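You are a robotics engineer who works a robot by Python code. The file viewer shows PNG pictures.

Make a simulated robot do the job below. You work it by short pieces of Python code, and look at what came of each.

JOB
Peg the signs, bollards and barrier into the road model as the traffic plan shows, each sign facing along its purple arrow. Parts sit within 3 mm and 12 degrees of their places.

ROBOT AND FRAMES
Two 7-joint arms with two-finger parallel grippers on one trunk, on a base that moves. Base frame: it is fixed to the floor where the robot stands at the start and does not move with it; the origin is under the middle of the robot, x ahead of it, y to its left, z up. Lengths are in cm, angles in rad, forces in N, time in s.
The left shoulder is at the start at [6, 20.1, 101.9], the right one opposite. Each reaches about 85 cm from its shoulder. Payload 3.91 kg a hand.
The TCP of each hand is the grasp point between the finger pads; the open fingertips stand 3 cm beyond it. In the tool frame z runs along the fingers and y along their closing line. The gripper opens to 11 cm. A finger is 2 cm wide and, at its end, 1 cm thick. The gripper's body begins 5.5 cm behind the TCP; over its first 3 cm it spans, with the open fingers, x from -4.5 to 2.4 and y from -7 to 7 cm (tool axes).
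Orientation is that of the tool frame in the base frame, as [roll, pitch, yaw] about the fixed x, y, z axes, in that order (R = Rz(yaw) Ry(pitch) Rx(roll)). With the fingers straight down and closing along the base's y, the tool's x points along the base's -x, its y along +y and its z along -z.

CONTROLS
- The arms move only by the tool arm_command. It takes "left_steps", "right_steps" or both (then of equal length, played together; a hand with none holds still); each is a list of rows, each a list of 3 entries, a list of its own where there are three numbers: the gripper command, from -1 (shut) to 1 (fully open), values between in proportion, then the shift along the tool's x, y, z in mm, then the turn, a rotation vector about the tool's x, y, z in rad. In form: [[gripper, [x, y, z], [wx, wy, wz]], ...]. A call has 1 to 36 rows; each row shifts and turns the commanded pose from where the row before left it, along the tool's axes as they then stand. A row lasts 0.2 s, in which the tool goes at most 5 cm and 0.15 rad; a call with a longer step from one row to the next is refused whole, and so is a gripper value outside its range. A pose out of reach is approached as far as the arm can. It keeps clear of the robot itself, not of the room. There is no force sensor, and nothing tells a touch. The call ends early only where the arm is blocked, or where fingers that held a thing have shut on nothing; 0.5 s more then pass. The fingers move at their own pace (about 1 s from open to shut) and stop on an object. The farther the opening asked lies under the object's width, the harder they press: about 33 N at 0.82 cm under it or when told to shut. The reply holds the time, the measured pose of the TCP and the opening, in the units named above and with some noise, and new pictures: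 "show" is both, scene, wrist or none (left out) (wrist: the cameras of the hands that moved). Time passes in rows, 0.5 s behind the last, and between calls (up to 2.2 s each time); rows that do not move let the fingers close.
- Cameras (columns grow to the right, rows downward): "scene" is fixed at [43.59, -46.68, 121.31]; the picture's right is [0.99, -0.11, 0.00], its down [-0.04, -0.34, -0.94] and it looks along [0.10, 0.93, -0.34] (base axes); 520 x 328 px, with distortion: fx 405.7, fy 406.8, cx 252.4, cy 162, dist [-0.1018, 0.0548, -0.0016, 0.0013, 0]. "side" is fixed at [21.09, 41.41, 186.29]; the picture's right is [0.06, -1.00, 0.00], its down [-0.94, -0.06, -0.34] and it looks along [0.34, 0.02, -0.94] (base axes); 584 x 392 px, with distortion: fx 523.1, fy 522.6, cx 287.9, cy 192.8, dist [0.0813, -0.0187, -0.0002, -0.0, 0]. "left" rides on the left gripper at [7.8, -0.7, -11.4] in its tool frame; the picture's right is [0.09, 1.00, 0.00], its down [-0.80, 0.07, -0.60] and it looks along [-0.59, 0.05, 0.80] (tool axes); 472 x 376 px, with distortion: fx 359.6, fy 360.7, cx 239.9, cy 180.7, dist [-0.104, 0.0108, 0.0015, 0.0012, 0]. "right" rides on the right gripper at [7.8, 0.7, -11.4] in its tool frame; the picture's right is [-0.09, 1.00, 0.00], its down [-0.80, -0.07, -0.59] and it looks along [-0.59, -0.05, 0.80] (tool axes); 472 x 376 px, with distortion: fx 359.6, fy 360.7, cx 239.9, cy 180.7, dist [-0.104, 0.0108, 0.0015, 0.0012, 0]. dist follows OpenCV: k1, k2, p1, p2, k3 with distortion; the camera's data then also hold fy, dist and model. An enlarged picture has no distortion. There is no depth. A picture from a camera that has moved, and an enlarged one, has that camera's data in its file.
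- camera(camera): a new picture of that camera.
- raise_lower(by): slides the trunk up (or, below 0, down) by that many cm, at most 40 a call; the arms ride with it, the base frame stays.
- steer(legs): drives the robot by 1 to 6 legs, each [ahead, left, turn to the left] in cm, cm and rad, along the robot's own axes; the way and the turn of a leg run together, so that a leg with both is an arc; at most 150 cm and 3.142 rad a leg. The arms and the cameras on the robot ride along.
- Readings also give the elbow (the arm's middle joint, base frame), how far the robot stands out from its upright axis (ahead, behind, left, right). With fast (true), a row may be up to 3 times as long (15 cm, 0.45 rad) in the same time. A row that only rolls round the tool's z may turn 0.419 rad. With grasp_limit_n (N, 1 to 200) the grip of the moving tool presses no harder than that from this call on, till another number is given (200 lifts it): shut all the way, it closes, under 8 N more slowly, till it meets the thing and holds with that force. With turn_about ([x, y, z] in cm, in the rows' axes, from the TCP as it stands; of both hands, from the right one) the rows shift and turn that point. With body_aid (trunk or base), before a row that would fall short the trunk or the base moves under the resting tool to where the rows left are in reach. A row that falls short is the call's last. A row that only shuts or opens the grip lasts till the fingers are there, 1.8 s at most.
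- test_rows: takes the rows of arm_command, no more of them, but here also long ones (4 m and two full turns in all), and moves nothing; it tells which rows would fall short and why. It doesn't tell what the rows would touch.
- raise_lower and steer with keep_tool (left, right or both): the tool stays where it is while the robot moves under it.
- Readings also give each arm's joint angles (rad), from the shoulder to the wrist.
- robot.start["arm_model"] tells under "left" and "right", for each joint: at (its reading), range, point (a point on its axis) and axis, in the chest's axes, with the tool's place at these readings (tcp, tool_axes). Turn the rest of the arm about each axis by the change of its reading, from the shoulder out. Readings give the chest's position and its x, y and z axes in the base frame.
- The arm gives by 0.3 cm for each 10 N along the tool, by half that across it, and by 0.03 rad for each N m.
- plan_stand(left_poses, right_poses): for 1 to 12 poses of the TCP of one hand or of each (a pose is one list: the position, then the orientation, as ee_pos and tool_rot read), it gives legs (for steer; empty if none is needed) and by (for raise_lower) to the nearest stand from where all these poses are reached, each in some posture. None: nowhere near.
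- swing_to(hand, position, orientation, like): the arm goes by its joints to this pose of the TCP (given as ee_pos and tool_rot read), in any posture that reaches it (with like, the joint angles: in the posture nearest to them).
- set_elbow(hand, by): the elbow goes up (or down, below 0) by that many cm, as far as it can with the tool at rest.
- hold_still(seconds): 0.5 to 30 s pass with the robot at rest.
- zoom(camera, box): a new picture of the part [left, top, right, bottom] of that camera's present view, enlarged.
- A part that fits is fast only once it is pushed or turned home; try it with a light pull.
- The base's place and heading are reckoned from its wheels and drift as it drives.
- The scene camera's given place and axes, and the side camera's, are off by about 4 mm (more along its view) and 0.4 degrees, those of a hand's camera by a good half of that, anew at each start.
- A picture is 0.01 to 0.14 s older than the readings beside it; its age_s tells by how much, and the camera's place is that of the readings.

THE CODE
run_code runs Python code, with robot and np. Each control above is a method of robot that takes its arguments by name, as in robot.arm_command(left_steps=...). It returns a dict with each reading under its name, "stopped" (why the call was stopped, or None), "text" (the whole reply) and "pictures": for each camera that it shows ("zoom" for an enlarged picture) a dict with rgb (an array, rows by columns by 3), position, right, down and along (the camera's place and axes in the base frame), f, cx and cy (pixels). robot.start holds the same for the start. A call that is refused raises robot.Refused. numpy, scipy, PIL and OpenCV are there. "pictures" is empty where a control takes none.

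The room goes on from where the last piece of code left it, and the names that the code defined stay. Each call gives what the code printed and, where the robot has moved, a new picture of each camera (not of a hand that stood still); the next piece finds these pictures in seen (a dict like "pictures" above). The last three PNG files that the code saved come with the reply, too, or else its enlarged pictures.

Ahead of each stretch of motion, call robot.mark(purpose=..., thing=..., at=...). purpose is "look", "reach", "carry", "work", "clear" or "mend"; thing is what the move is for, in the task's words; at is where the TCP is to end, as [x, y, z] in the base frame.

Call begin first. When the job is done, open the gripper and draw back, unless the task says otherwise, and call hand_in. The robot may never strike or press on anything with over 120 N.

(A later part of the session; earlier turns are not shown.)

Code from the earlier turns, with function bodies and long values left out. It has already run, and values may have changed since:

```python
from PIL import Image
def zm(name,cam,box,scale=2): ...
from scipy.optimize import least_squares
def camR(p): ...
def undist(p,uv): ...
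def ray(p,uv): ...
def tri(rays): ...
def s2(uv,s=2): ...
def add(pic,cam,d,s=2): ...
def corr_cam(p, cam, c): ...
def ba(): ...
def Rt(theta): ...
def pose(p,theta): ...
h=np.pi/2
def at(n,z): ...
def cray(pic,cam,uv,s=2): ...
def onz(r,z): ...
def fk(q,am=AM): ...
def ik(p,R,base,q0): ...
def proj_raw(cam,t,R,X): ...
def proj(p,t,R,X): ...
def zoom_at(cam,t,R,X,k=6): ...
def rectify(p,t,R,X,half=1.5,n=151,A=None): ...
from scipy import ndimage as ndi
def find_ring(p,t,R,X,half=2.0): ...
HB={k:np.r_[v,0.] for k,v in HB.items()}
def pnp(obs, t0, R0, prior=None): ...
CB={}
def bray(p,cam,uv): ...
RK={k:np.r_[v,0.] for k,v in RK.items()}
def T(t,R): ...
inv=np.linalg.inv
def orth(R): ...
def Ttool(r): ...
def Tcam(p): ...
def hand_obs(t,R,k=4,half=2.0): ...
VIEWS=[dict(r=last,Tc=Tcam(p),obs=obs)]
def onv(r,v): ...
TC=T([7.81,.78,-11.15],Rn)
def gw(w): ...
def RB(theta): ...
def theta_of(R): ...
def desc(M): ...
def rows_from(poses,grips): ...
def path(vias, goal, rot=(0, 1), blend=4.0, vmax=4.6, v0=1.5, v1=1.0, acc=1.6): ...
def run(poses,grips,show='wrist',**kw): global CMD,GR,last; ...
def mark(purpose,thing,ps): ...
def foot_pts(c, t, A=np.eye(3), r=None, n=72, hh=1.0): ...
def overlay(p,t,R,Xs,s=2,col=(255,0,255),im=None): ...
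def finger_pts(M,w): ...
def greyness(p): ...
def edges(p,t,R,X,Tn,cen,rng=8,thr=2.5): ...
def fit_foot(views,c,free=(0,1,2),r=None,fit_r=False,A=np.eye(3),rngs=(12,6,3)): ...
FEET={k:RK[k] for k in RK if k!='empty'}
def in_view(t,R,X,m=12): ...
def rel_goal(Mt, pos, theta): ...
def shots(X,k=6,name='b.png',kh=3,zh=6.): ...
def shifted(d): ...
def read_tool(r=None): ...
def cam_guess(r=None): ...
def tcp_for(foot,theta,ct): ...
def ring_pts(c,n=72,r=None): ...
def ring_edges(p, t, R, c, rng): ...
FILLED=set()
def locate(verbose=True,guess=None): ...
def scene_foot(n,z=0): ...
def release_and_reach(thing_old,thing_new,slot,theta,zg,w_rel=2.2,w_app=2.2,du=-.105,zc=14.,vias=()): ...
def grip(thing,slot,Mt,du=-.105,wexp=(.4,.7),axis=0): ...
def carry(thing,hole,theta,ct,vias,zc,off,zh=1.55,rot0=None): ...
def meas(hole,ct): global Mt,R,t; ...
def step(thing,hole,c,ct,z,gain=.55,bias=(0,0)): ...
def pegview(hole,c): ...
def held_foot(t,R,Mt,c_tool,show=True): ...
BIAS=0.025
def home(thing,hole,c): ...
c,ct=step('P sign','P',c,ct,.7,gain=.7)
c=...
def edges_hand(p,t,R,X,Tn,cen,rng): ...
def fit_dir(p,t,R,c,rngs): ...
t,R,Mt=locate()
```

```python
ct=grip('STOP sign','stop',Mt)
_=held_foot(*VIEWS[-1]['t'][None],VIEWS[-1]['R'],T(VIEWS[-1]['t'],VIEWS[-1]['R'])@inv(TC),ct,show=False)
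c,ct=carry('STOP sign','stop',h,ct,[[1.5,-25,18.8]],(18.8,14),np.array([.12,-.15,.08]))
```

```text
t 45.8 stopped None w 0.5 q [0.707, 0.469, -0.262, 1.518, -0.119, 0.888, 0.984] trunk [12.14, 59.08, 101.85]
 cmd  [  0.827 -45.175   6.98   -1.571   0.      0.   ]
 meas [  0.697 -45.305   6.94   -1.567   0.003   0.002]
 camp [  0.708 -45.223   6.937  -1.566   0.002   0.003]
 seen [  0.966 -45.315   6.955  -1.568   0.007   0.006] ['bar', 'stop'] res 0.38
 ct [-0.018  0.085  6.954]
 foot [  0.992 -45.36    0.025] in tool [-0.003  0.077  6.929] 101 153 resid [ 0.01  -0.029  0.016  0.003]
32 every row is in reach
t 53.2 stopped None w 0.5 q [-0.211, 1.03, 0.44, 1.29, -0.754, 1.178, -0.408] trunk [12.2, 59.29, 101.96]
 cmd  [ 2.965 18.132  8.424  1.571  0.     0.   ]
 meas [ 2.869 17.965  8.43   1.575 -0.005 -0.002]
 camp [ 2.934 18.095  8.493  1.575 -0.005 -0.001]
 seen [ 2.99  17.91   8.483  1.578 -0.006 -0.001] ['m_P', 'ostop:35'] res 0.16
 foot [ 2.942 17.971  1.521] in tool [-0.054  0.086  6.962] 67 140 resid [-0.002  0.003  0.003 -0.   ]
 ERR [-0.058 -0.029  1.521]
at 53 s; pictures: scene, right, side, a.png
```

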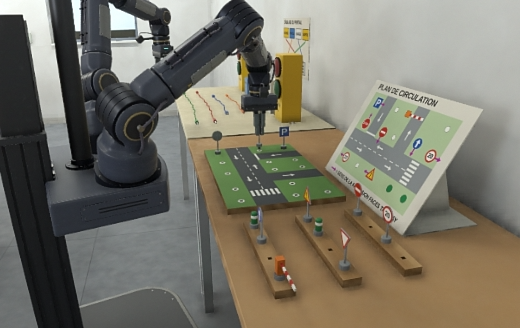

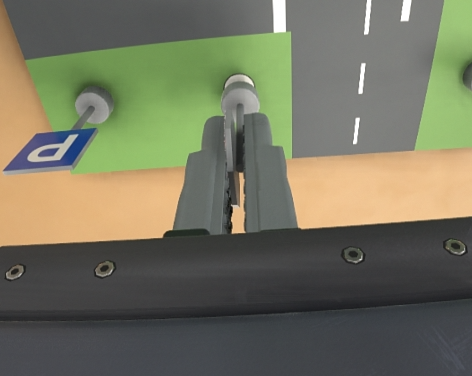

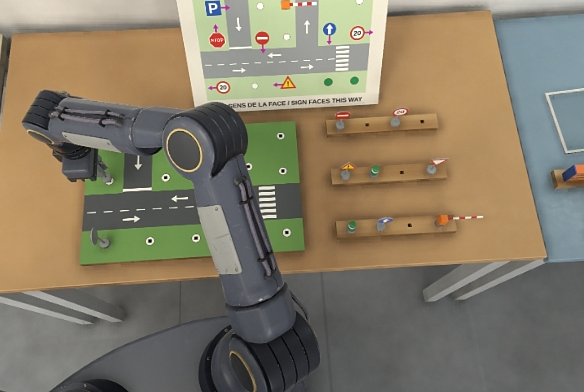

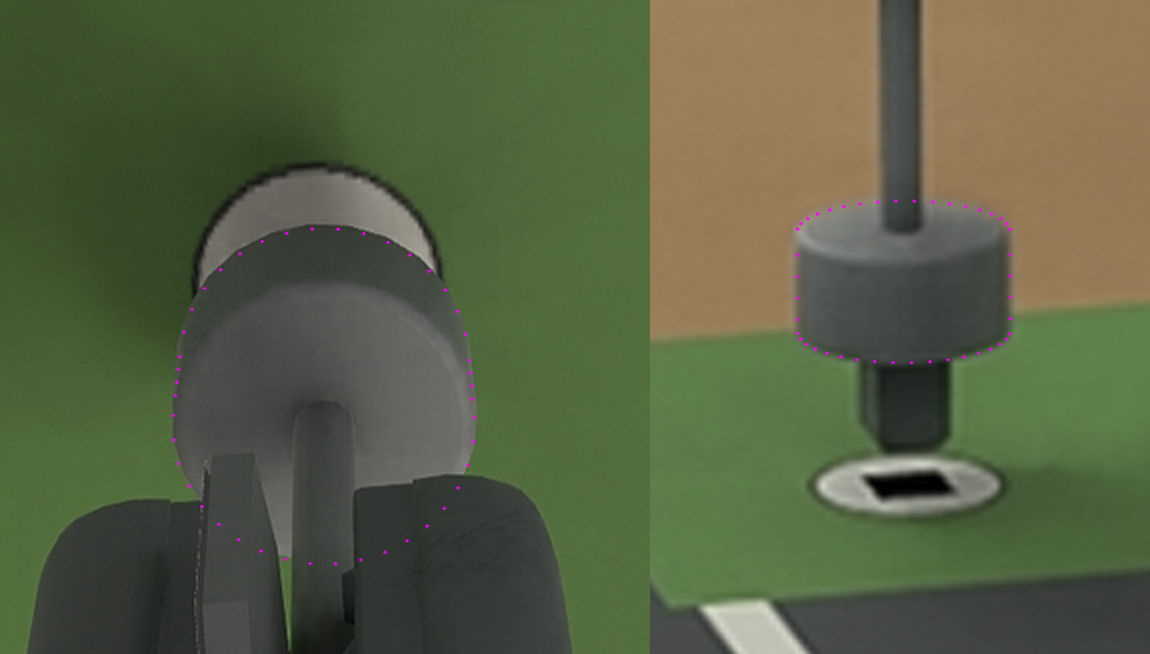

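```python
c,ct=step('STOP sign','stop',c,ct,.72,gain=.55)
if c[2]<.88: c=home('STOP sign','stop',c)
```

```text
t 54.0 stopped None w 0.5 q [-0.208, 1.042, 0.433, 1.29, -0.759, 1.162, -0.407] trunk [12.2, 59.29, 101.96]
 cmd  [ 2.996 18.147  7.624  1.571  0.     0.   ]
 meas [ 2.913 18.071  7.65   1.575 -0.005 -0.004]
 camp [ 2.976 18.172  7.648  1.575 -0.002 -0.003]
 seen [ 3.084 17.925  7.766  1.578 -0.005 -0.003] ['m_P', 'ostop:28'] res 0.25
 foot [ 3.031 18.004  0.809] in tool [-0.059  0.087  6.957] 66 138 resid [-0.003  0.006  0.005 -0.001]
 ERR [0.031 0.004 0.809]
t 54.6 stopped None w 0.5 q [-0.208, 1.056, 0.426, 1.29, -0.763, 1.15, -0.405] trunk [12.18, 59.28, 101.97]
 cmd  [ 2.981 18.146  6.614  1.571  0.     0.   ]
 meas [ 2.898 18.032  6.76   1.575 -0.004 -0.002]
 camp [ 2.895 18.184  6.889  1.573 -0.001 -0.001]
 scene foot stop [0.013 0.    0.026] [85] 0.24
at 55 s; pictures: scene, right, side, a.png
```

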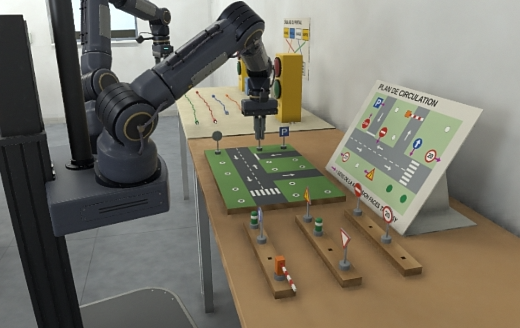

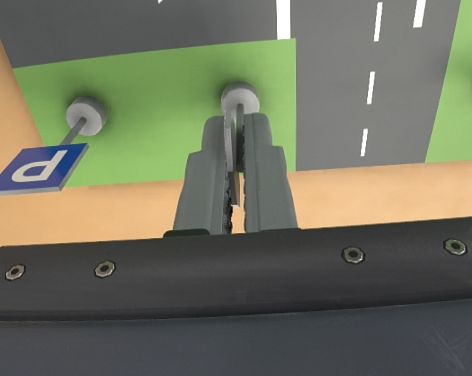

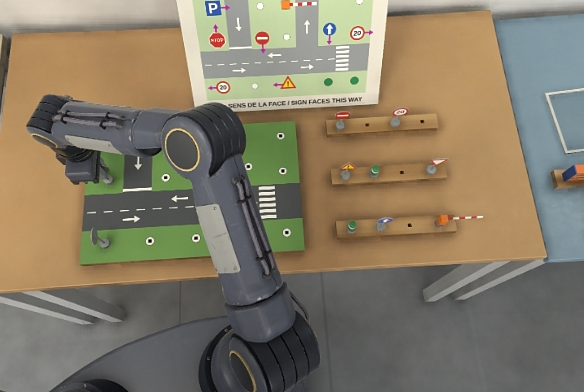

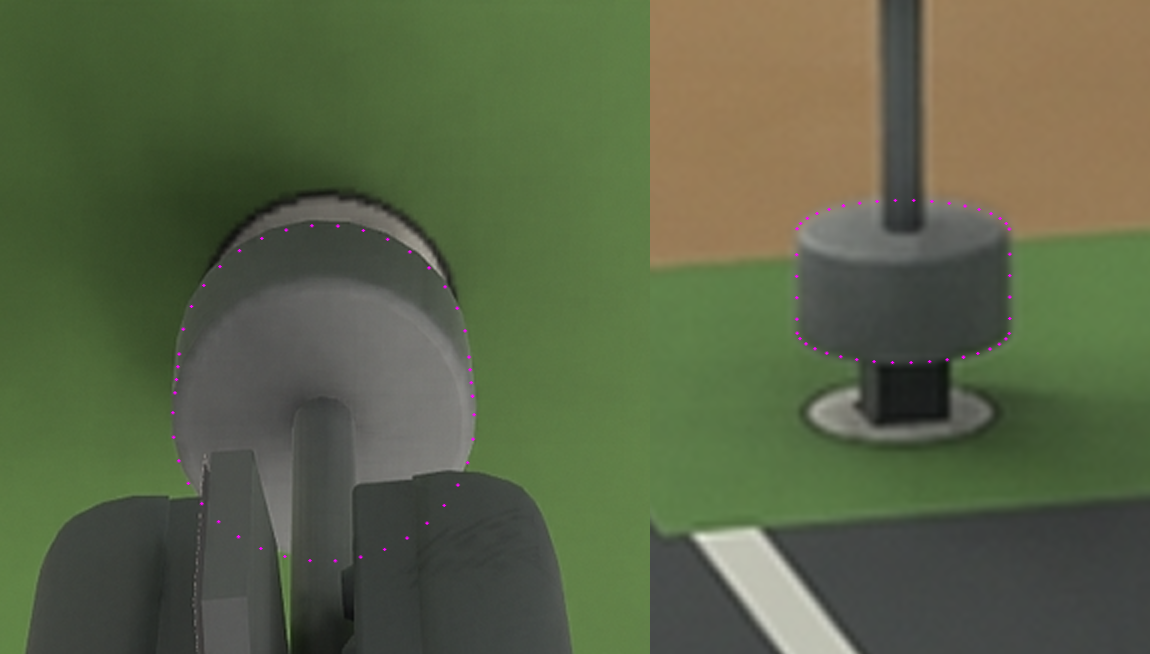

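```python
OFFC=np.array([.12,-.2,0])
r=release_and_reach('STOP sign','no-entry sign','noentry',h,7.0)
FEET['m_stop']=HB['stop']; scene_foot('stop')
t,R,Mt=locate()
shots(RK['noentry']+[0,0,3.5])
```

```text
t 55.4 stopped None w 2.2 q [-0.206, 1.058, 0.424, 1.293, -0.764, 1.145, -0.403] trunk [12.2, 59.29, 101.95]
 cmd  [ 2.981 18.146  6.614  1.571  0.     0.   ]
 meas [ 3.011 17.968  6.52   1.575 -0.004 -0.001]
19 every row is in reach
t 60.1 stopped None w 2.2 q [0.791, 0.682, 0.405, 1.299, -0.634, 1.105, -1.522] trunk [12.21, 59.1, 101.9]
 cmd  [ 12.775 -32.775   7.      1.571   0.      0.   ]
 meas [ 12.735 -33.039   7.19    1.575  -0.004  -0.002]
 camp [ 12.746 -32.854   7.172   1.575  -0.002  -0.001]
 scene foot stop [0.029 0.    0.003] [85] 0.25
 seen [ 12.943 -33.071   7.232   1.576   0.     -0.002] ['warn', 'noentry'] res 0.25
at 60 s; pictures: scene, right, side, b.png, a.png
```

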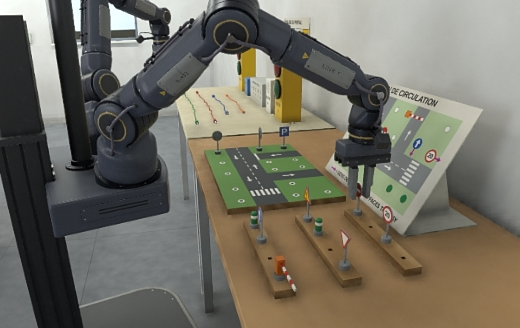

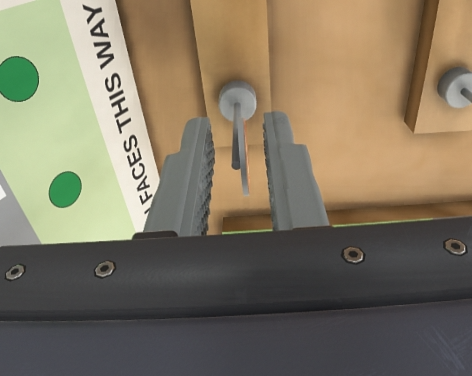

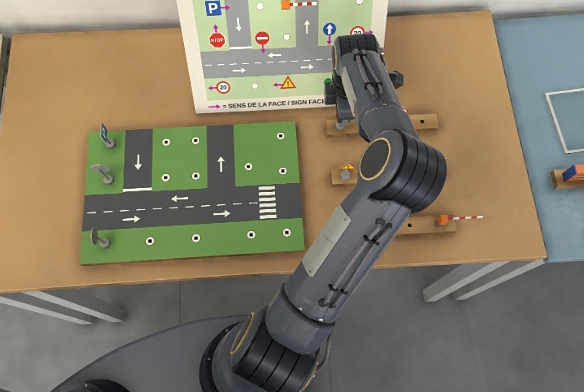

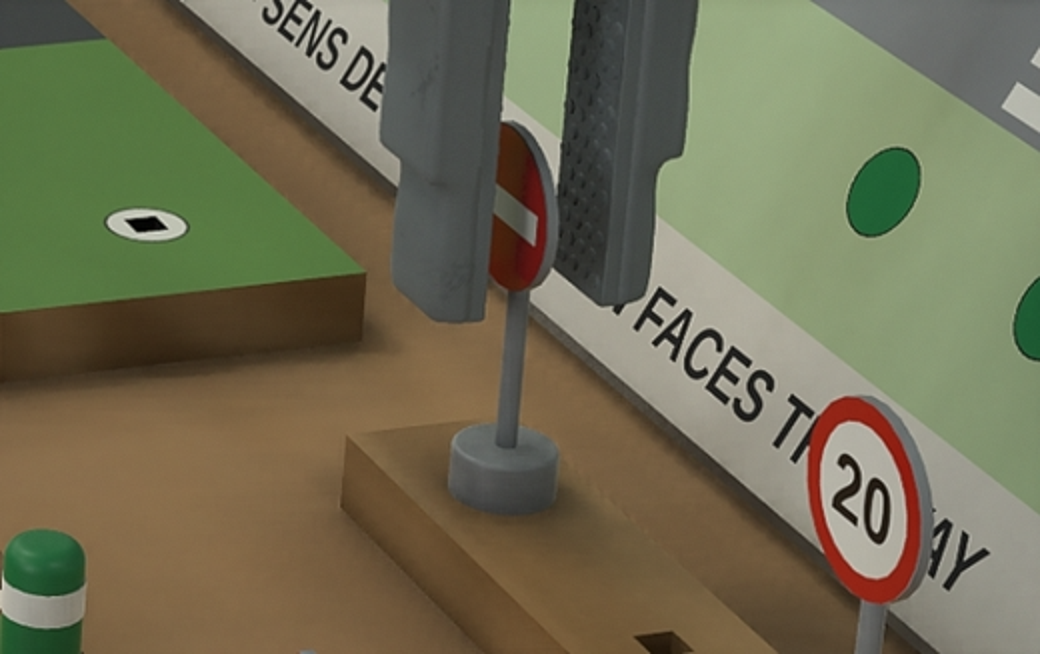

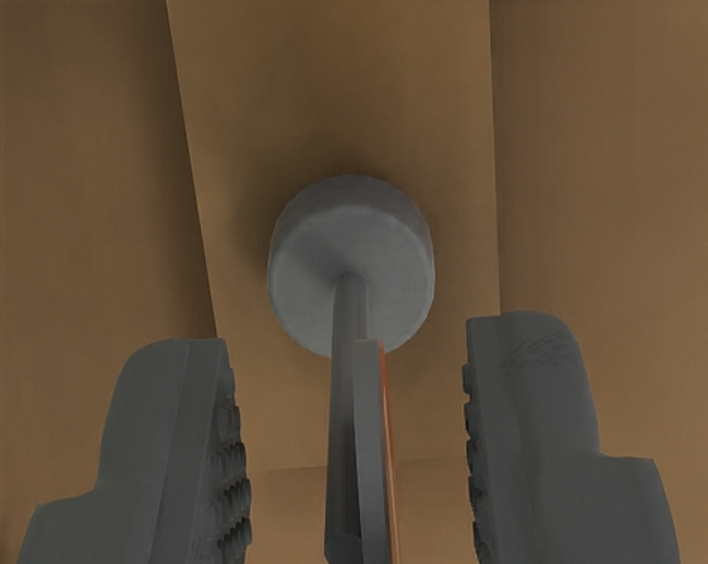

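```python
ct=grip('no-entry sign','noentry',Mt); ct[1]=-.105
c,ct=carry('no-entry sign','noentry',h,ct,[],(14,13.5),np.array([.08,-.22,.12]))
```

```text
t 62.0 stopped None w 0.49 q [0.789, 0.681, 0.403, 1.306, -0.635, 1.1, -1.517] trunk [12.21, 59.1, 101.9]
 cmd  [ 12.741 -32.775   7.      1.571   0.      0.   ]
 meas [ 12.694 -32.963   7.03    1.575  -0.005  -0.001]
 camp [ 12.608 -32.776   7.109   1.574  -0.003   0.   ]
 seen [ 12.904 -33.043   7.229   1.573   0.002  -0.   ] ['warn', 'noentry'] res 0.36
 ct [-0.065 -0.111  7.229]
16 every row is in reach
t 66.1 stopped None w 0.49 q [0.024, 0.796, 0.447, 1.609, -0.763, 1.061, -0.503] trunk [12.15, 59.16, 101.88]
 cmd  [2.815 6.155 8.659 1.571 0.    0.   ]
 meas [ 2.804  6.157  8.66   1.575 -0.004 -0.001]
 camp [ 2.697  6.129  8.594  1.574 -0.003  0.001]
 seen [ 2.896  6.039  8.728  1.575 -0.001 -0.   ] ['oe1:72', 'onoentry:39', 'oe4:56'] res 0.14
 foot [2.993 6.432 1.151] in tool [-0.389 -0.091  7.577] 48 32 resid [-0.072  0.14   0.105 -0.015]
 ERR [-0.007  0.432  1.151]
at 66 s; pictures: scene, right, side, a.png
```

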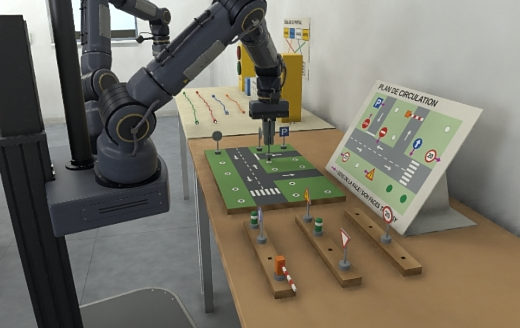

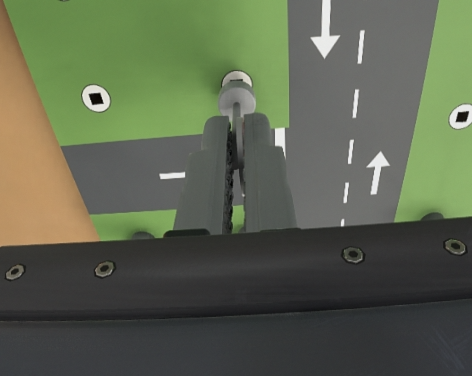

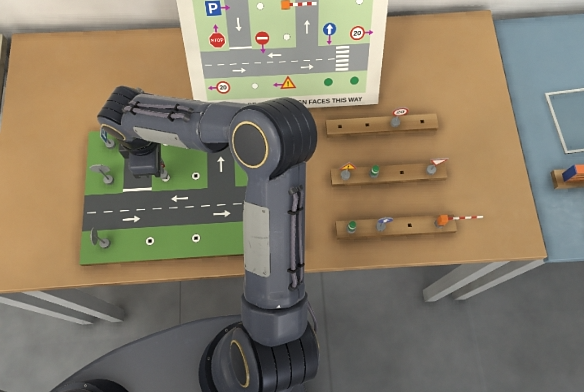

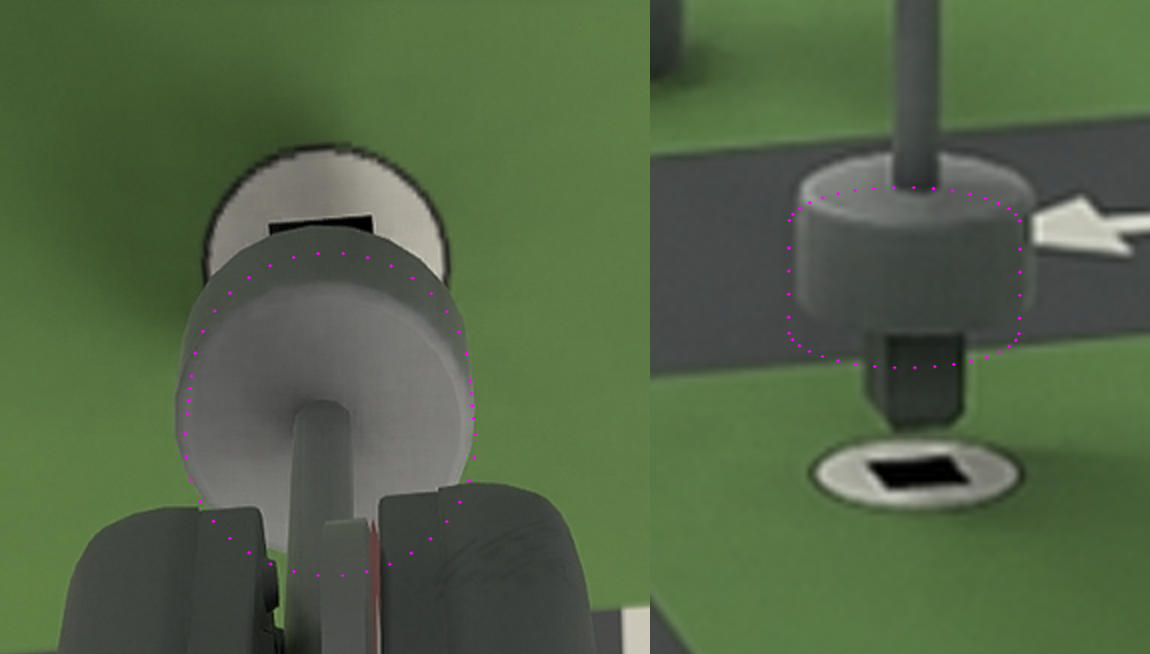

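```python
def edges_any(p,t,R,X,Tn,cen,rng=3,thr=3.):
    if '_l' not in p: p['_l']=ndi.gaussian_filter(p['rgb'].astype(float),(.5,.5,0))
    uv=proj(p,t,R,X); tv=proj(p,t,R,X+1e-3*Tn)-uv; tv/=np.linalg.norm(tv,axis=1)[:,None]; nv=np.c_[tv[:,1],-tv[:,0]]
    s=np.arange(-rng,rng+.01,.125); Q=uv[:,None]+s[None,:,None]*nv[:,None]
    D=np.sqrt(sum(np.gradient(ndi.map_coordinates(p['_l'][...,i],[Q[...,1],Q[...,0]],order=3,mode='nearest'),s,axis=1)**2 for i in range(3))/3)
    j=D.argmax(1); ok=(D.max(1)>thr)&(j>1)&(j<len(s)-2)
    return ok,uv+s[j][:,None]*nv,nv
def fit_dir(p,t,R,c,rngs):
    d=c-t; hand=np.linalg.norm(d)<40; d/=np.linalg.norm(d); a=np.cross(d,[0,0,1]); a/=np.linalg.norm(a); b=np.cross(a,d); c=c.copy()
    for rng in (rngs if hand else (4,2.5,2)):
        X,Tn=foot_pts(c,t,np.eye(3),None,144); ok,E,nv=(edges_hand if hand else edges_any)(p,t,R,X,Tn,c+[0,0,.5],rng)
        s=least_squares(lambda x:np.r_[((proj(p,t,R,X[ok]+x[0]*a+x[1]*b)-E[ok])*nv[ok]).sum(1),x*.1],np.zeros(2),loss='cauchy',f_scale=max(.7,rng/5))
        c=c+s.x[0]*a+s.x[1]*b
    return c,a,b,int(ok.sum())
c,ct=meas('noentry',np.array([-.065,-.105,7.2]))
```

```text
seen [ 2.896  6.04   8.727  1.575 -0.001 -0.   ] ['oe1:72', 'onoentry:39', 'oe4:56'] res 0.14
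 foot [2.999 6.124 1.548] in tool [-0.081 -0.096  7.179] 69 140 resid [-0.005  0.009  0.007 -0.001]
 ERR [-0.001  0.124  1.548]
at 66 s; pictures: a.png
```

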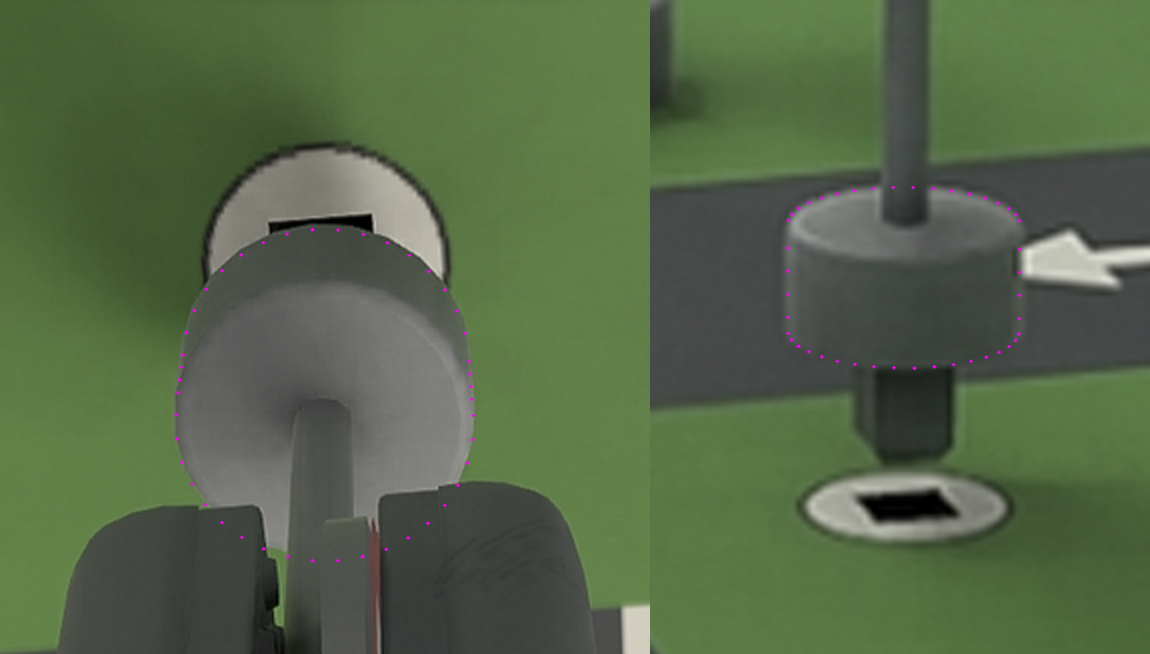

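```python
BIAS=0.015
c,ct=step('no-entry sign','noentry',c,ct,.72,gain=.7,bias=(-.03,0))
if c[2]<.88: c=home('no-entry sign','noentry',c)
```

```text
t 66.9 stopped None w 0.49 q [0.028, 0.805, 0.44, 1.618, -0.771, 1.04, -0.497] trunk [12.15, 59.17, 101.88]
 cmd  [2.786 6.068 7.83  1.571 0.    0.   ]
 meas [ 2.687  6.03   7.9    1.575 -0.004 -0.002]
 camp [ 2.755  6.024  7.768  1.576 -0.003 -0.002]
 seen [ 2.852  5.92   7.976  1.574 -0.005 -0.002] ['oe1:72', 'onoentry:28'] res 0.19
 foot [2.98  5.982 0.836] in tool [-0.047 -0.094  7.14 ] 70 149 resid [-0.  0.  0. -0.]
 ERR [-0.02  -0.018  0.836]
t 67.7 stopped None w 0.49 q [0.024, 0.819, 0.429, 1.623, -0.784, 1.023, -0.489] trunk [12.13, 59.16, 101.89]
 cmd  [2.796 6.077 6.794 1.571 0.    0.   ]
 meas [ 2.581  5.982  7.1    1.575 -0.007 -0.001]
 camp [ 2.681  6.129  7.066  1.574 -0.006 -0.   ]
 scene foot noentry [-0.014  0.    -0.022] [60] 0.24
at 68 s; pictures: scene, right, side, a.png
```

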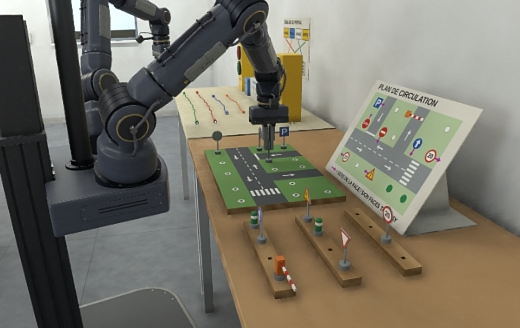

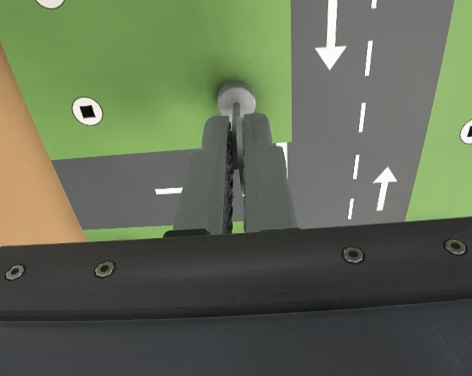

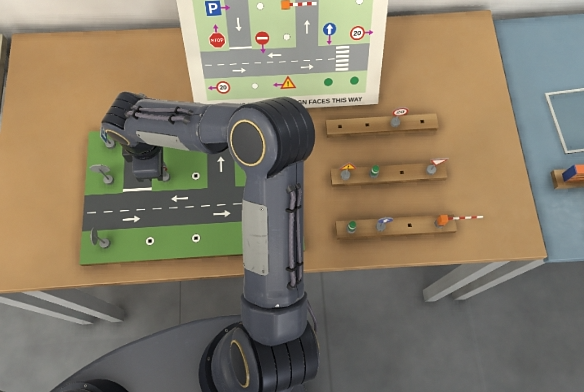

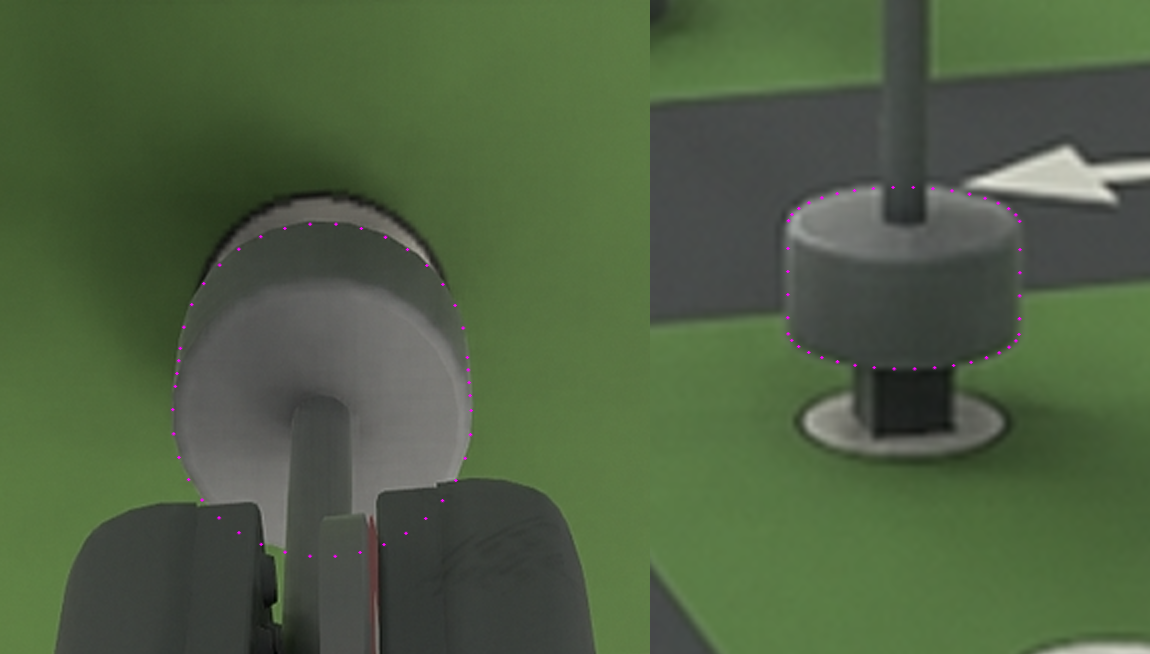

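```python
OFFC=np.array([.15,-.22,.05])
r=release_and_reach('no-entry sign','barrier','bar',h,5.1,w_app=3.0,du=0)
FEET['m_noentry']=HB['noentry']; scene_foot('noentry')
t,R,Mt=locate()
shots(RK['bar']+[0,0,2.5],zh=4)
```

```text
t 68.6 stopped None w 2.22 q [0.03, 0.824, 0.429, 1.623, -0.778, 1.021, -0.492] trunk [12.15, 59.16, 101.87]
 cmd  [2.796 6.077 6.794 1.571 0.    0.   ]
 meas [ 2.538  5.877  6.85   1.575  0.004 -0.002]
21 every row is in reach
t 74.0 stopped None w 3.09 q [1.22, 0.367, 0.021, 1.686, -0.19, 0.775, -2.382] trunk [12.06, 59.02, 101.94]
 cmd  [-11.15  -51.355   5.05    1.571   0.      0.   ]
 meas [-11.282 -51.444   5.2     1.575   0.004  -0.003]
 camp [-11.191 -51.325   5.227   1.574   0.004  -0.003]
 scene foot noentry [0. 0. 0.] [0] 0.0
 seen [-11.002 -51.454   5.164   1.574   0.004  -0.002] ['bar'] res 0.2
at 74 s; pictures: scene, right, side, b.png, a.png
```

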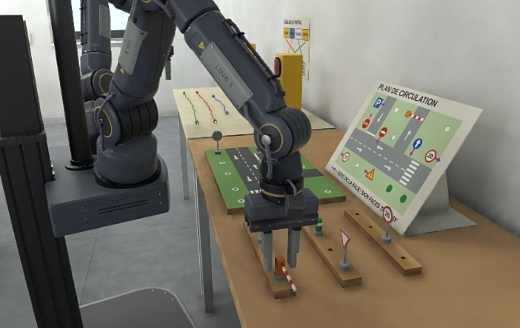

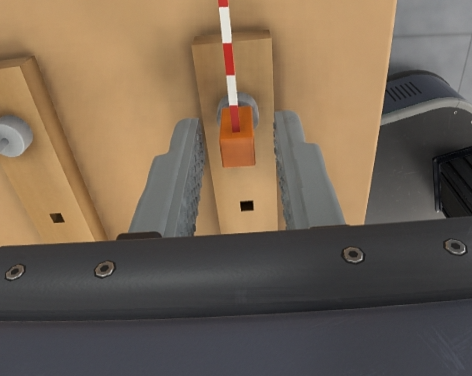

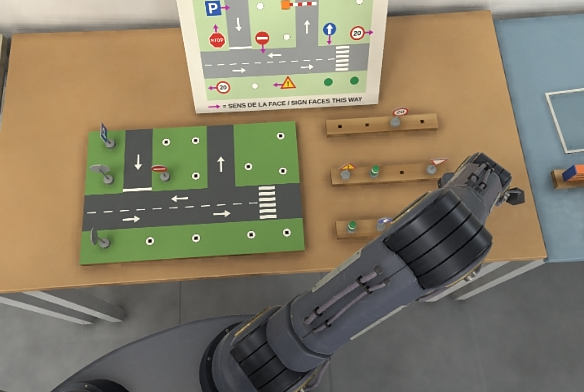

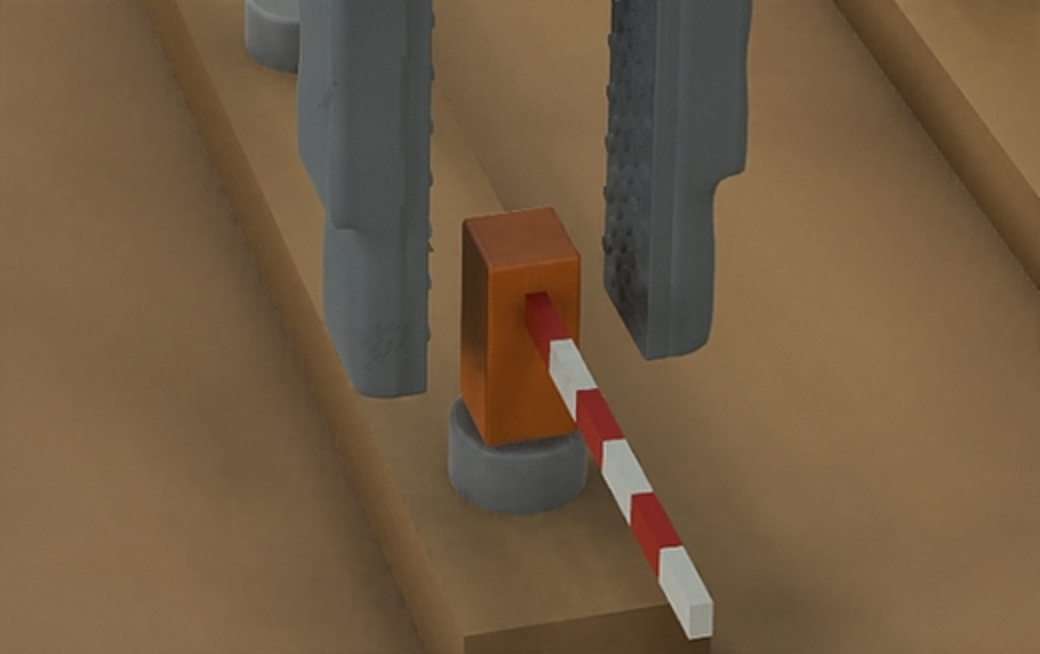

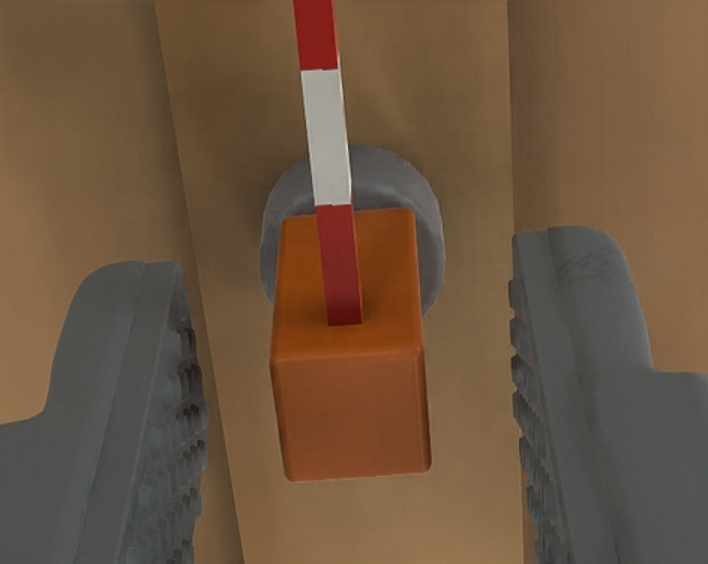

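```python
ct0=(inv(Mt)@np.r_[RK['bar'],1])[:3]
ct=grip('barrier','bar',Mt,du=0,wexp=(1.1,1.5)); print(ct0); ct=np.array([ct0[0],0,ct0[2]])
c,ct=carry('barrier','bar',h,ct,[[0,-27,16.5]],(16.5,12),np.array([.1,-.15,.07]))
```

```text
t 75.4 stopped None w 1.32 q [1.223, 0.363, 0.023, 1.689, -0.188, 0.768, -2.386] trunk [12.06, 59.02, 101.94]
 cmd  [-11.15  -51.355   5.05    1.571   0.      0.   ]
 meas [-11.226 -51.481   5.18    1.575  -0.001  -0.   ]
 camp [-11.229 -51.312   5.125   1.575  -0.     -0.002]
 seen [-11.098 -51.447   5.252   1.575  -0.     -0.001] [] res 0.0
 ct [ 0.134 -0.095  5.252]
[ 0.132 -0.021  5.163]
21 every row is in reach
t 79.9 stopped None w 1.32 q [0.126, 0.857, 0.332, 1.388, -0.691, 1.077, -0.812] trunk [12.17, 59.21, 102.05]
 cmd  [11.4   -0.218  6.643  1.571  0.     0.   ]
 meas [11.187 -0.373  6.6    1.575 -0.001 -0.   ]
 camp [11.222 -0.261  6.719  1.575 -0.     0.   ]
 seen [11.4   -0.449  6.8    1.575  0.003 -0.003] ['m_noentry', 'oe1:54', 'obar:31', 'oe3:72'] res 0.25
 foot [11.403 -0.468  1.551] in tool [ 0.035 -0.015  5.249] 34 111 resid [-0.007  0.023  0.011 -0.003]
 ERR [-0.097  0.032  1.551]
at 80 s; pictures: scene, right, side, a.png
```

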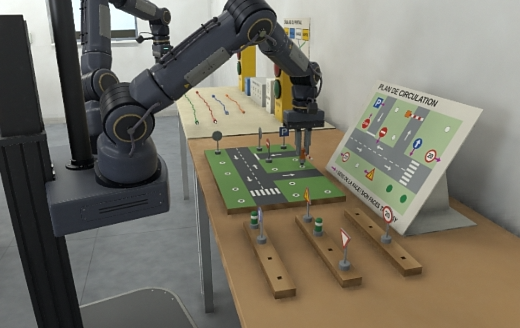

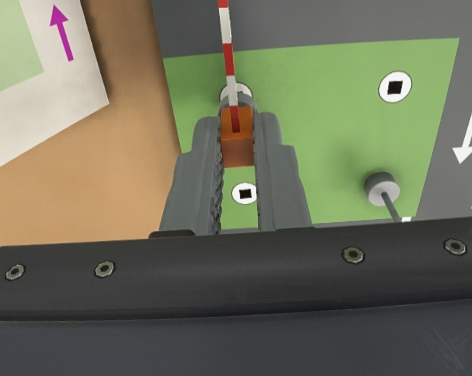

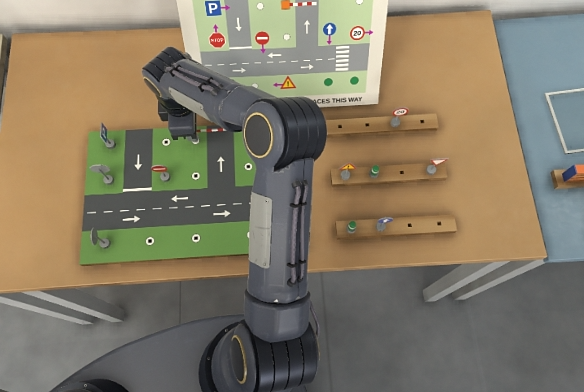

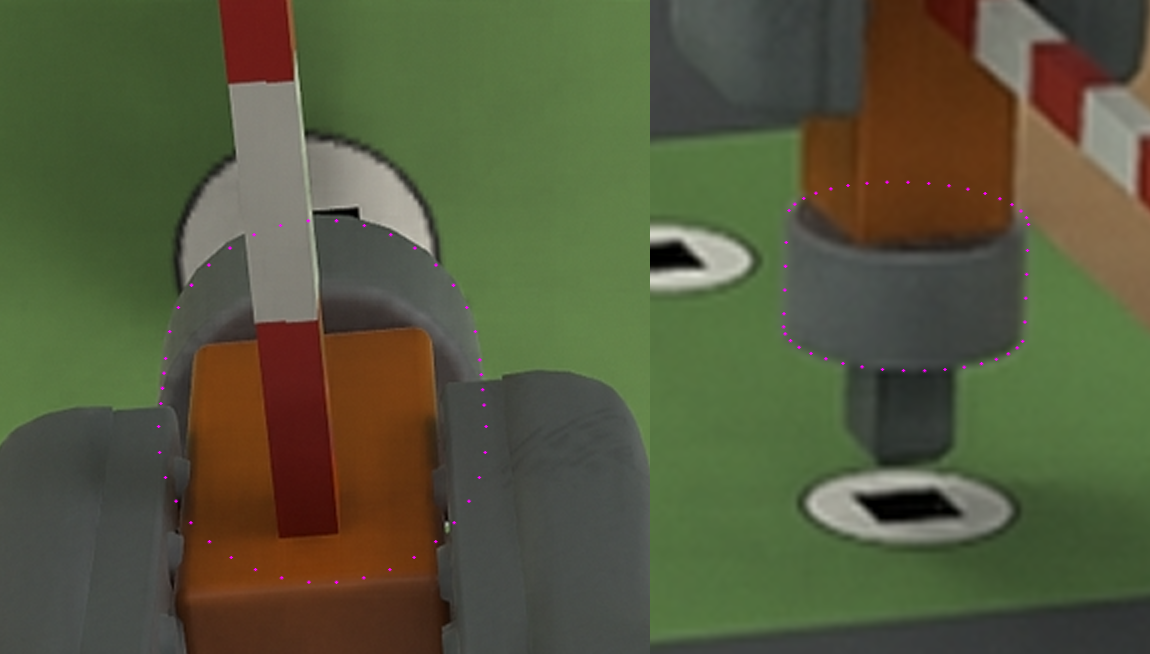

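```python
c,ct=step('barrier','bar',c,ct,.68,gain=.7)
if c[2]<.88: c=home('barrier','bar',c)
```

```text
t 81.2 stopped None w 1.32 q [0.127, 0.876, 0.325, 1.382, -0.696, 1.065, -0.812] trunk [12.17, 59.21, 102.04]
 cmd  [11.468 -0.24   5.773  1.571  0.     0.   ]
 meas [11.349 -0.282  5.77   1.575  0.002  0.   ]
 camp [11.408 -0.253  5.771  1.577  0.002 -0.   ]
 seen [11.54  -0.421  5.867  1.575  0.004 -0.003] ['m_noentry', 'oe1:50', 'obar:22', 'oe3:72'] res 0.25
 foot [11.539 -0.465  0.637] in tool [ 0.06  -0.019  5.23 ] 28 110 resid [-0.002  0.006  0.003 -0.001]
 ERR [0.039 0.035 0.637]
t 81.8 stopped None w 1.32 q [0.131, 0.887, 0.319, 1.384, -0.7, 1.051, -0.81] trunk [12.15, 59.21, 102.05]
 cmd  [11.448 -0.257  4.935  1.571  0.     0.   ]
 meas [11.385 -0.236  5.22   1.574  0.004  0.001]
 camp [11.319 -0.111  5.263  1.575  0.003  0.001]
 scene foot bar [0.027 0.    0.038] [66] 0.25
at 82 s; pictures: scene, right, side, a.png
```

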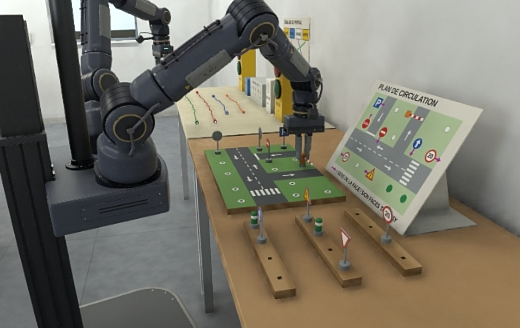

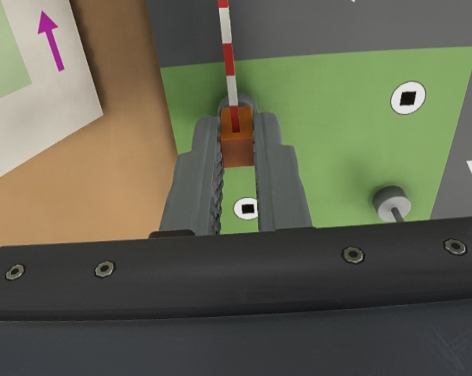

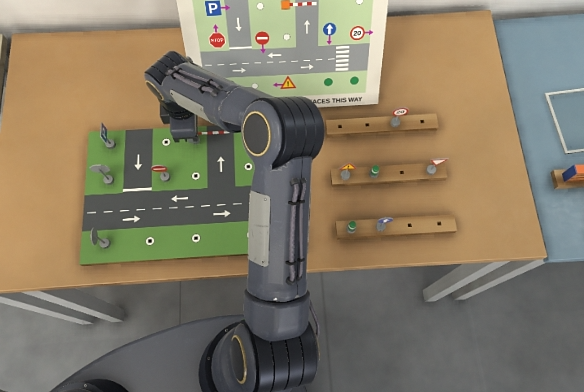

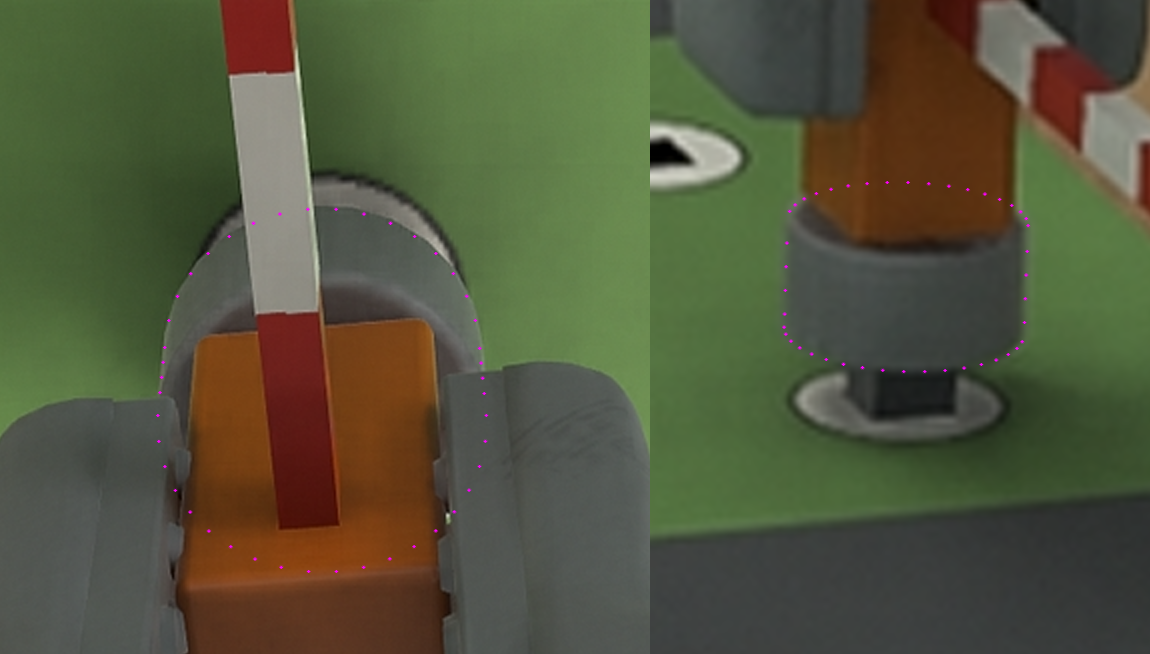

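```python
OFFC=np.array([.12,-.2,.12])
r=release_and_reach('barrier','warning sign','warn',h,7.1,w_rel=3.0,w_app=2.2)
FEET['m_bar']=HB['bar']; scene_foot('noentry')
t,R,Mt=locate()
shots(RK['warn']+[0,0,3.5])
```

```text
t 82.8 stopped None w 3.0 q [0.131, 0.888, 0.318, 1.384, -0.702, 1.049, -0.81] trunk [12.17, 59.21, 102.04]
 cmd  [11.448 -0.257  4.935  1.571  0.     0.   ]
 meas [11.382 -0.427  5.05   1.574  0.004  0.001]
16 every row is in reach
t 86.3 stopped None w 2.13 q [0.813, 0.382, 0.225, 1.791, -0.508, 0.834, -1.585] trunk [12.22, 59.16, 101.96]
 cmd  [  0.775 -32.775   6.98    1.571   0.      0.   ]
 meas [  0.594 -32.812   7.18    1.568   0.002   0.002]
 camp [  0.552 -32.803   7.177   1.57    0.001   0.   ]
 scene foot noentry [-0.003  0.    -0.023] [61] 0.0
 seen [  0.87  -32.944   7.208   1.572   0.005   0.001] ['b1', 'warn'] res 0.24
at 86 s; pictures: scene, right, side, b.png, a.png
```

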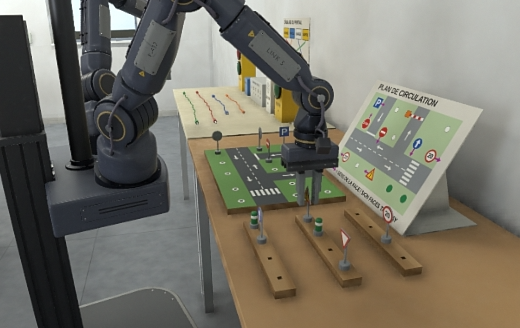

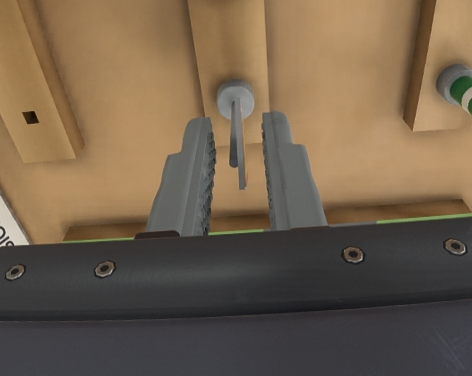

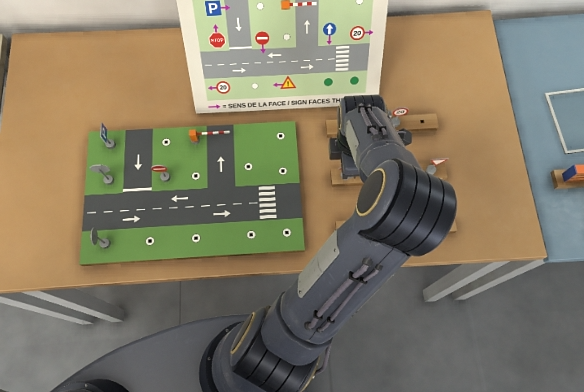

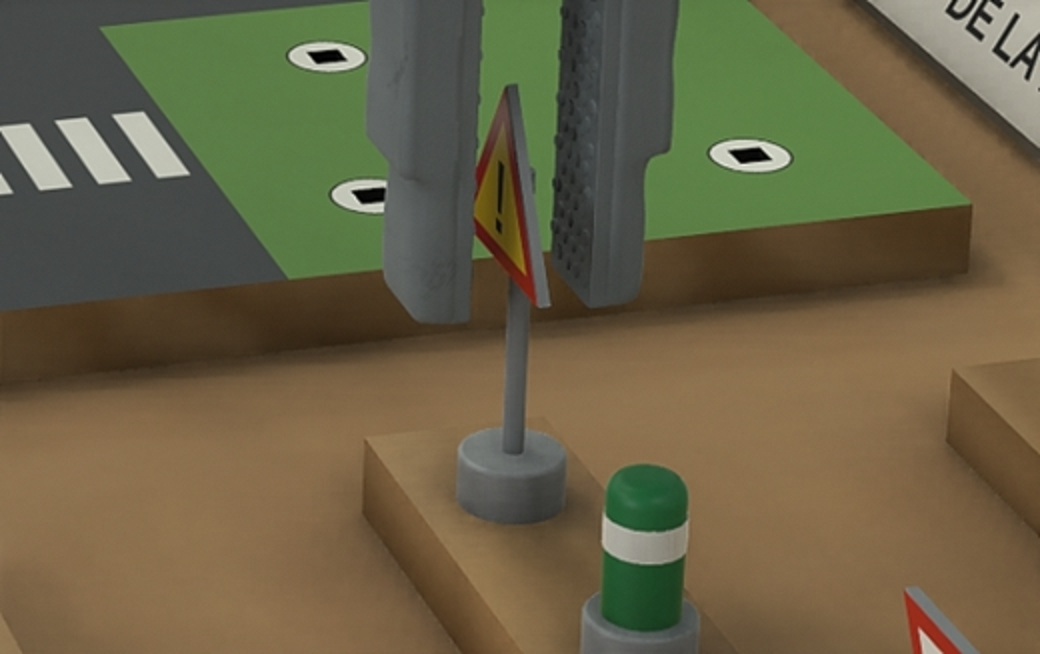

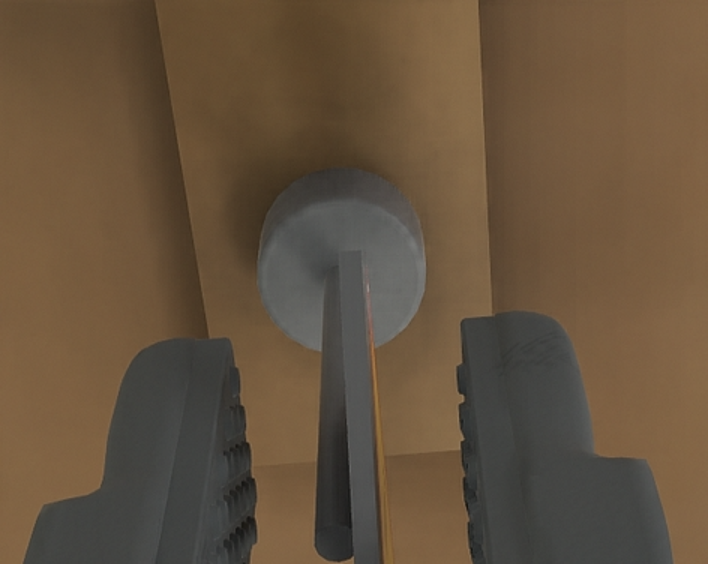

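```python
ct=grip('warning sign','warn',Mt); ct[1]=-.1
c,ct=carry('warning sign','warn',0,ct,[],(14,13.5),np.array([.1,-.12,.12]))
```

```text
t 88.2 stopped None w 0.5 q [0.813, 0.382, 0.225, 1.791, -0.508, 0.833, -1.587] trunk [12.23, 59.16, 101.96]
 cmd  [  0.775 -32.775   6.98    1.571   0.      0.   ]
 meas [  0.771 -33.014   7.12    1.568  -0.001   0.002]
 camp [  0.618 -32.828   7.179   1.57   -0.001   0.   ]
 seen [  0.965 -32.968   7.212   1.572   0.005   0.   ] ['b1', 'warn'] res 0.27
 ct [ 0.007 -0.069  7.211]
19 every row is in reach
t 92.3 stopped None w 0.5 q [-0.058, 0.461, 0.335, 2.175, -0.691, 0.791, 1.203] trunk [12.15, 59.06, 101.97]
 cmd  [-11.093  -0.28    8.641  -0.      0.      0.   ]
 meas [-11.098  -0.303   8.64    0.005   0.     -0.003]
 camp [-11.007  -0.335   8.605   0.003  -0.001  -0.003]
 seen [-10.904  -0.397   8.826   0.004  -0.002  -0.003] ['oe4:72', 'owarn:40', 'ob1:72'] res 0.14
 foot [-10.888  -0.429   1.655] in tool [-0.002 -0.053  7.171] 73 154 resid [-0.     0.007 -0.001 -0.001]
 ERR [0.112 0.071 1.655]
at 92 s; pictures: scene, right, side, a.png
```

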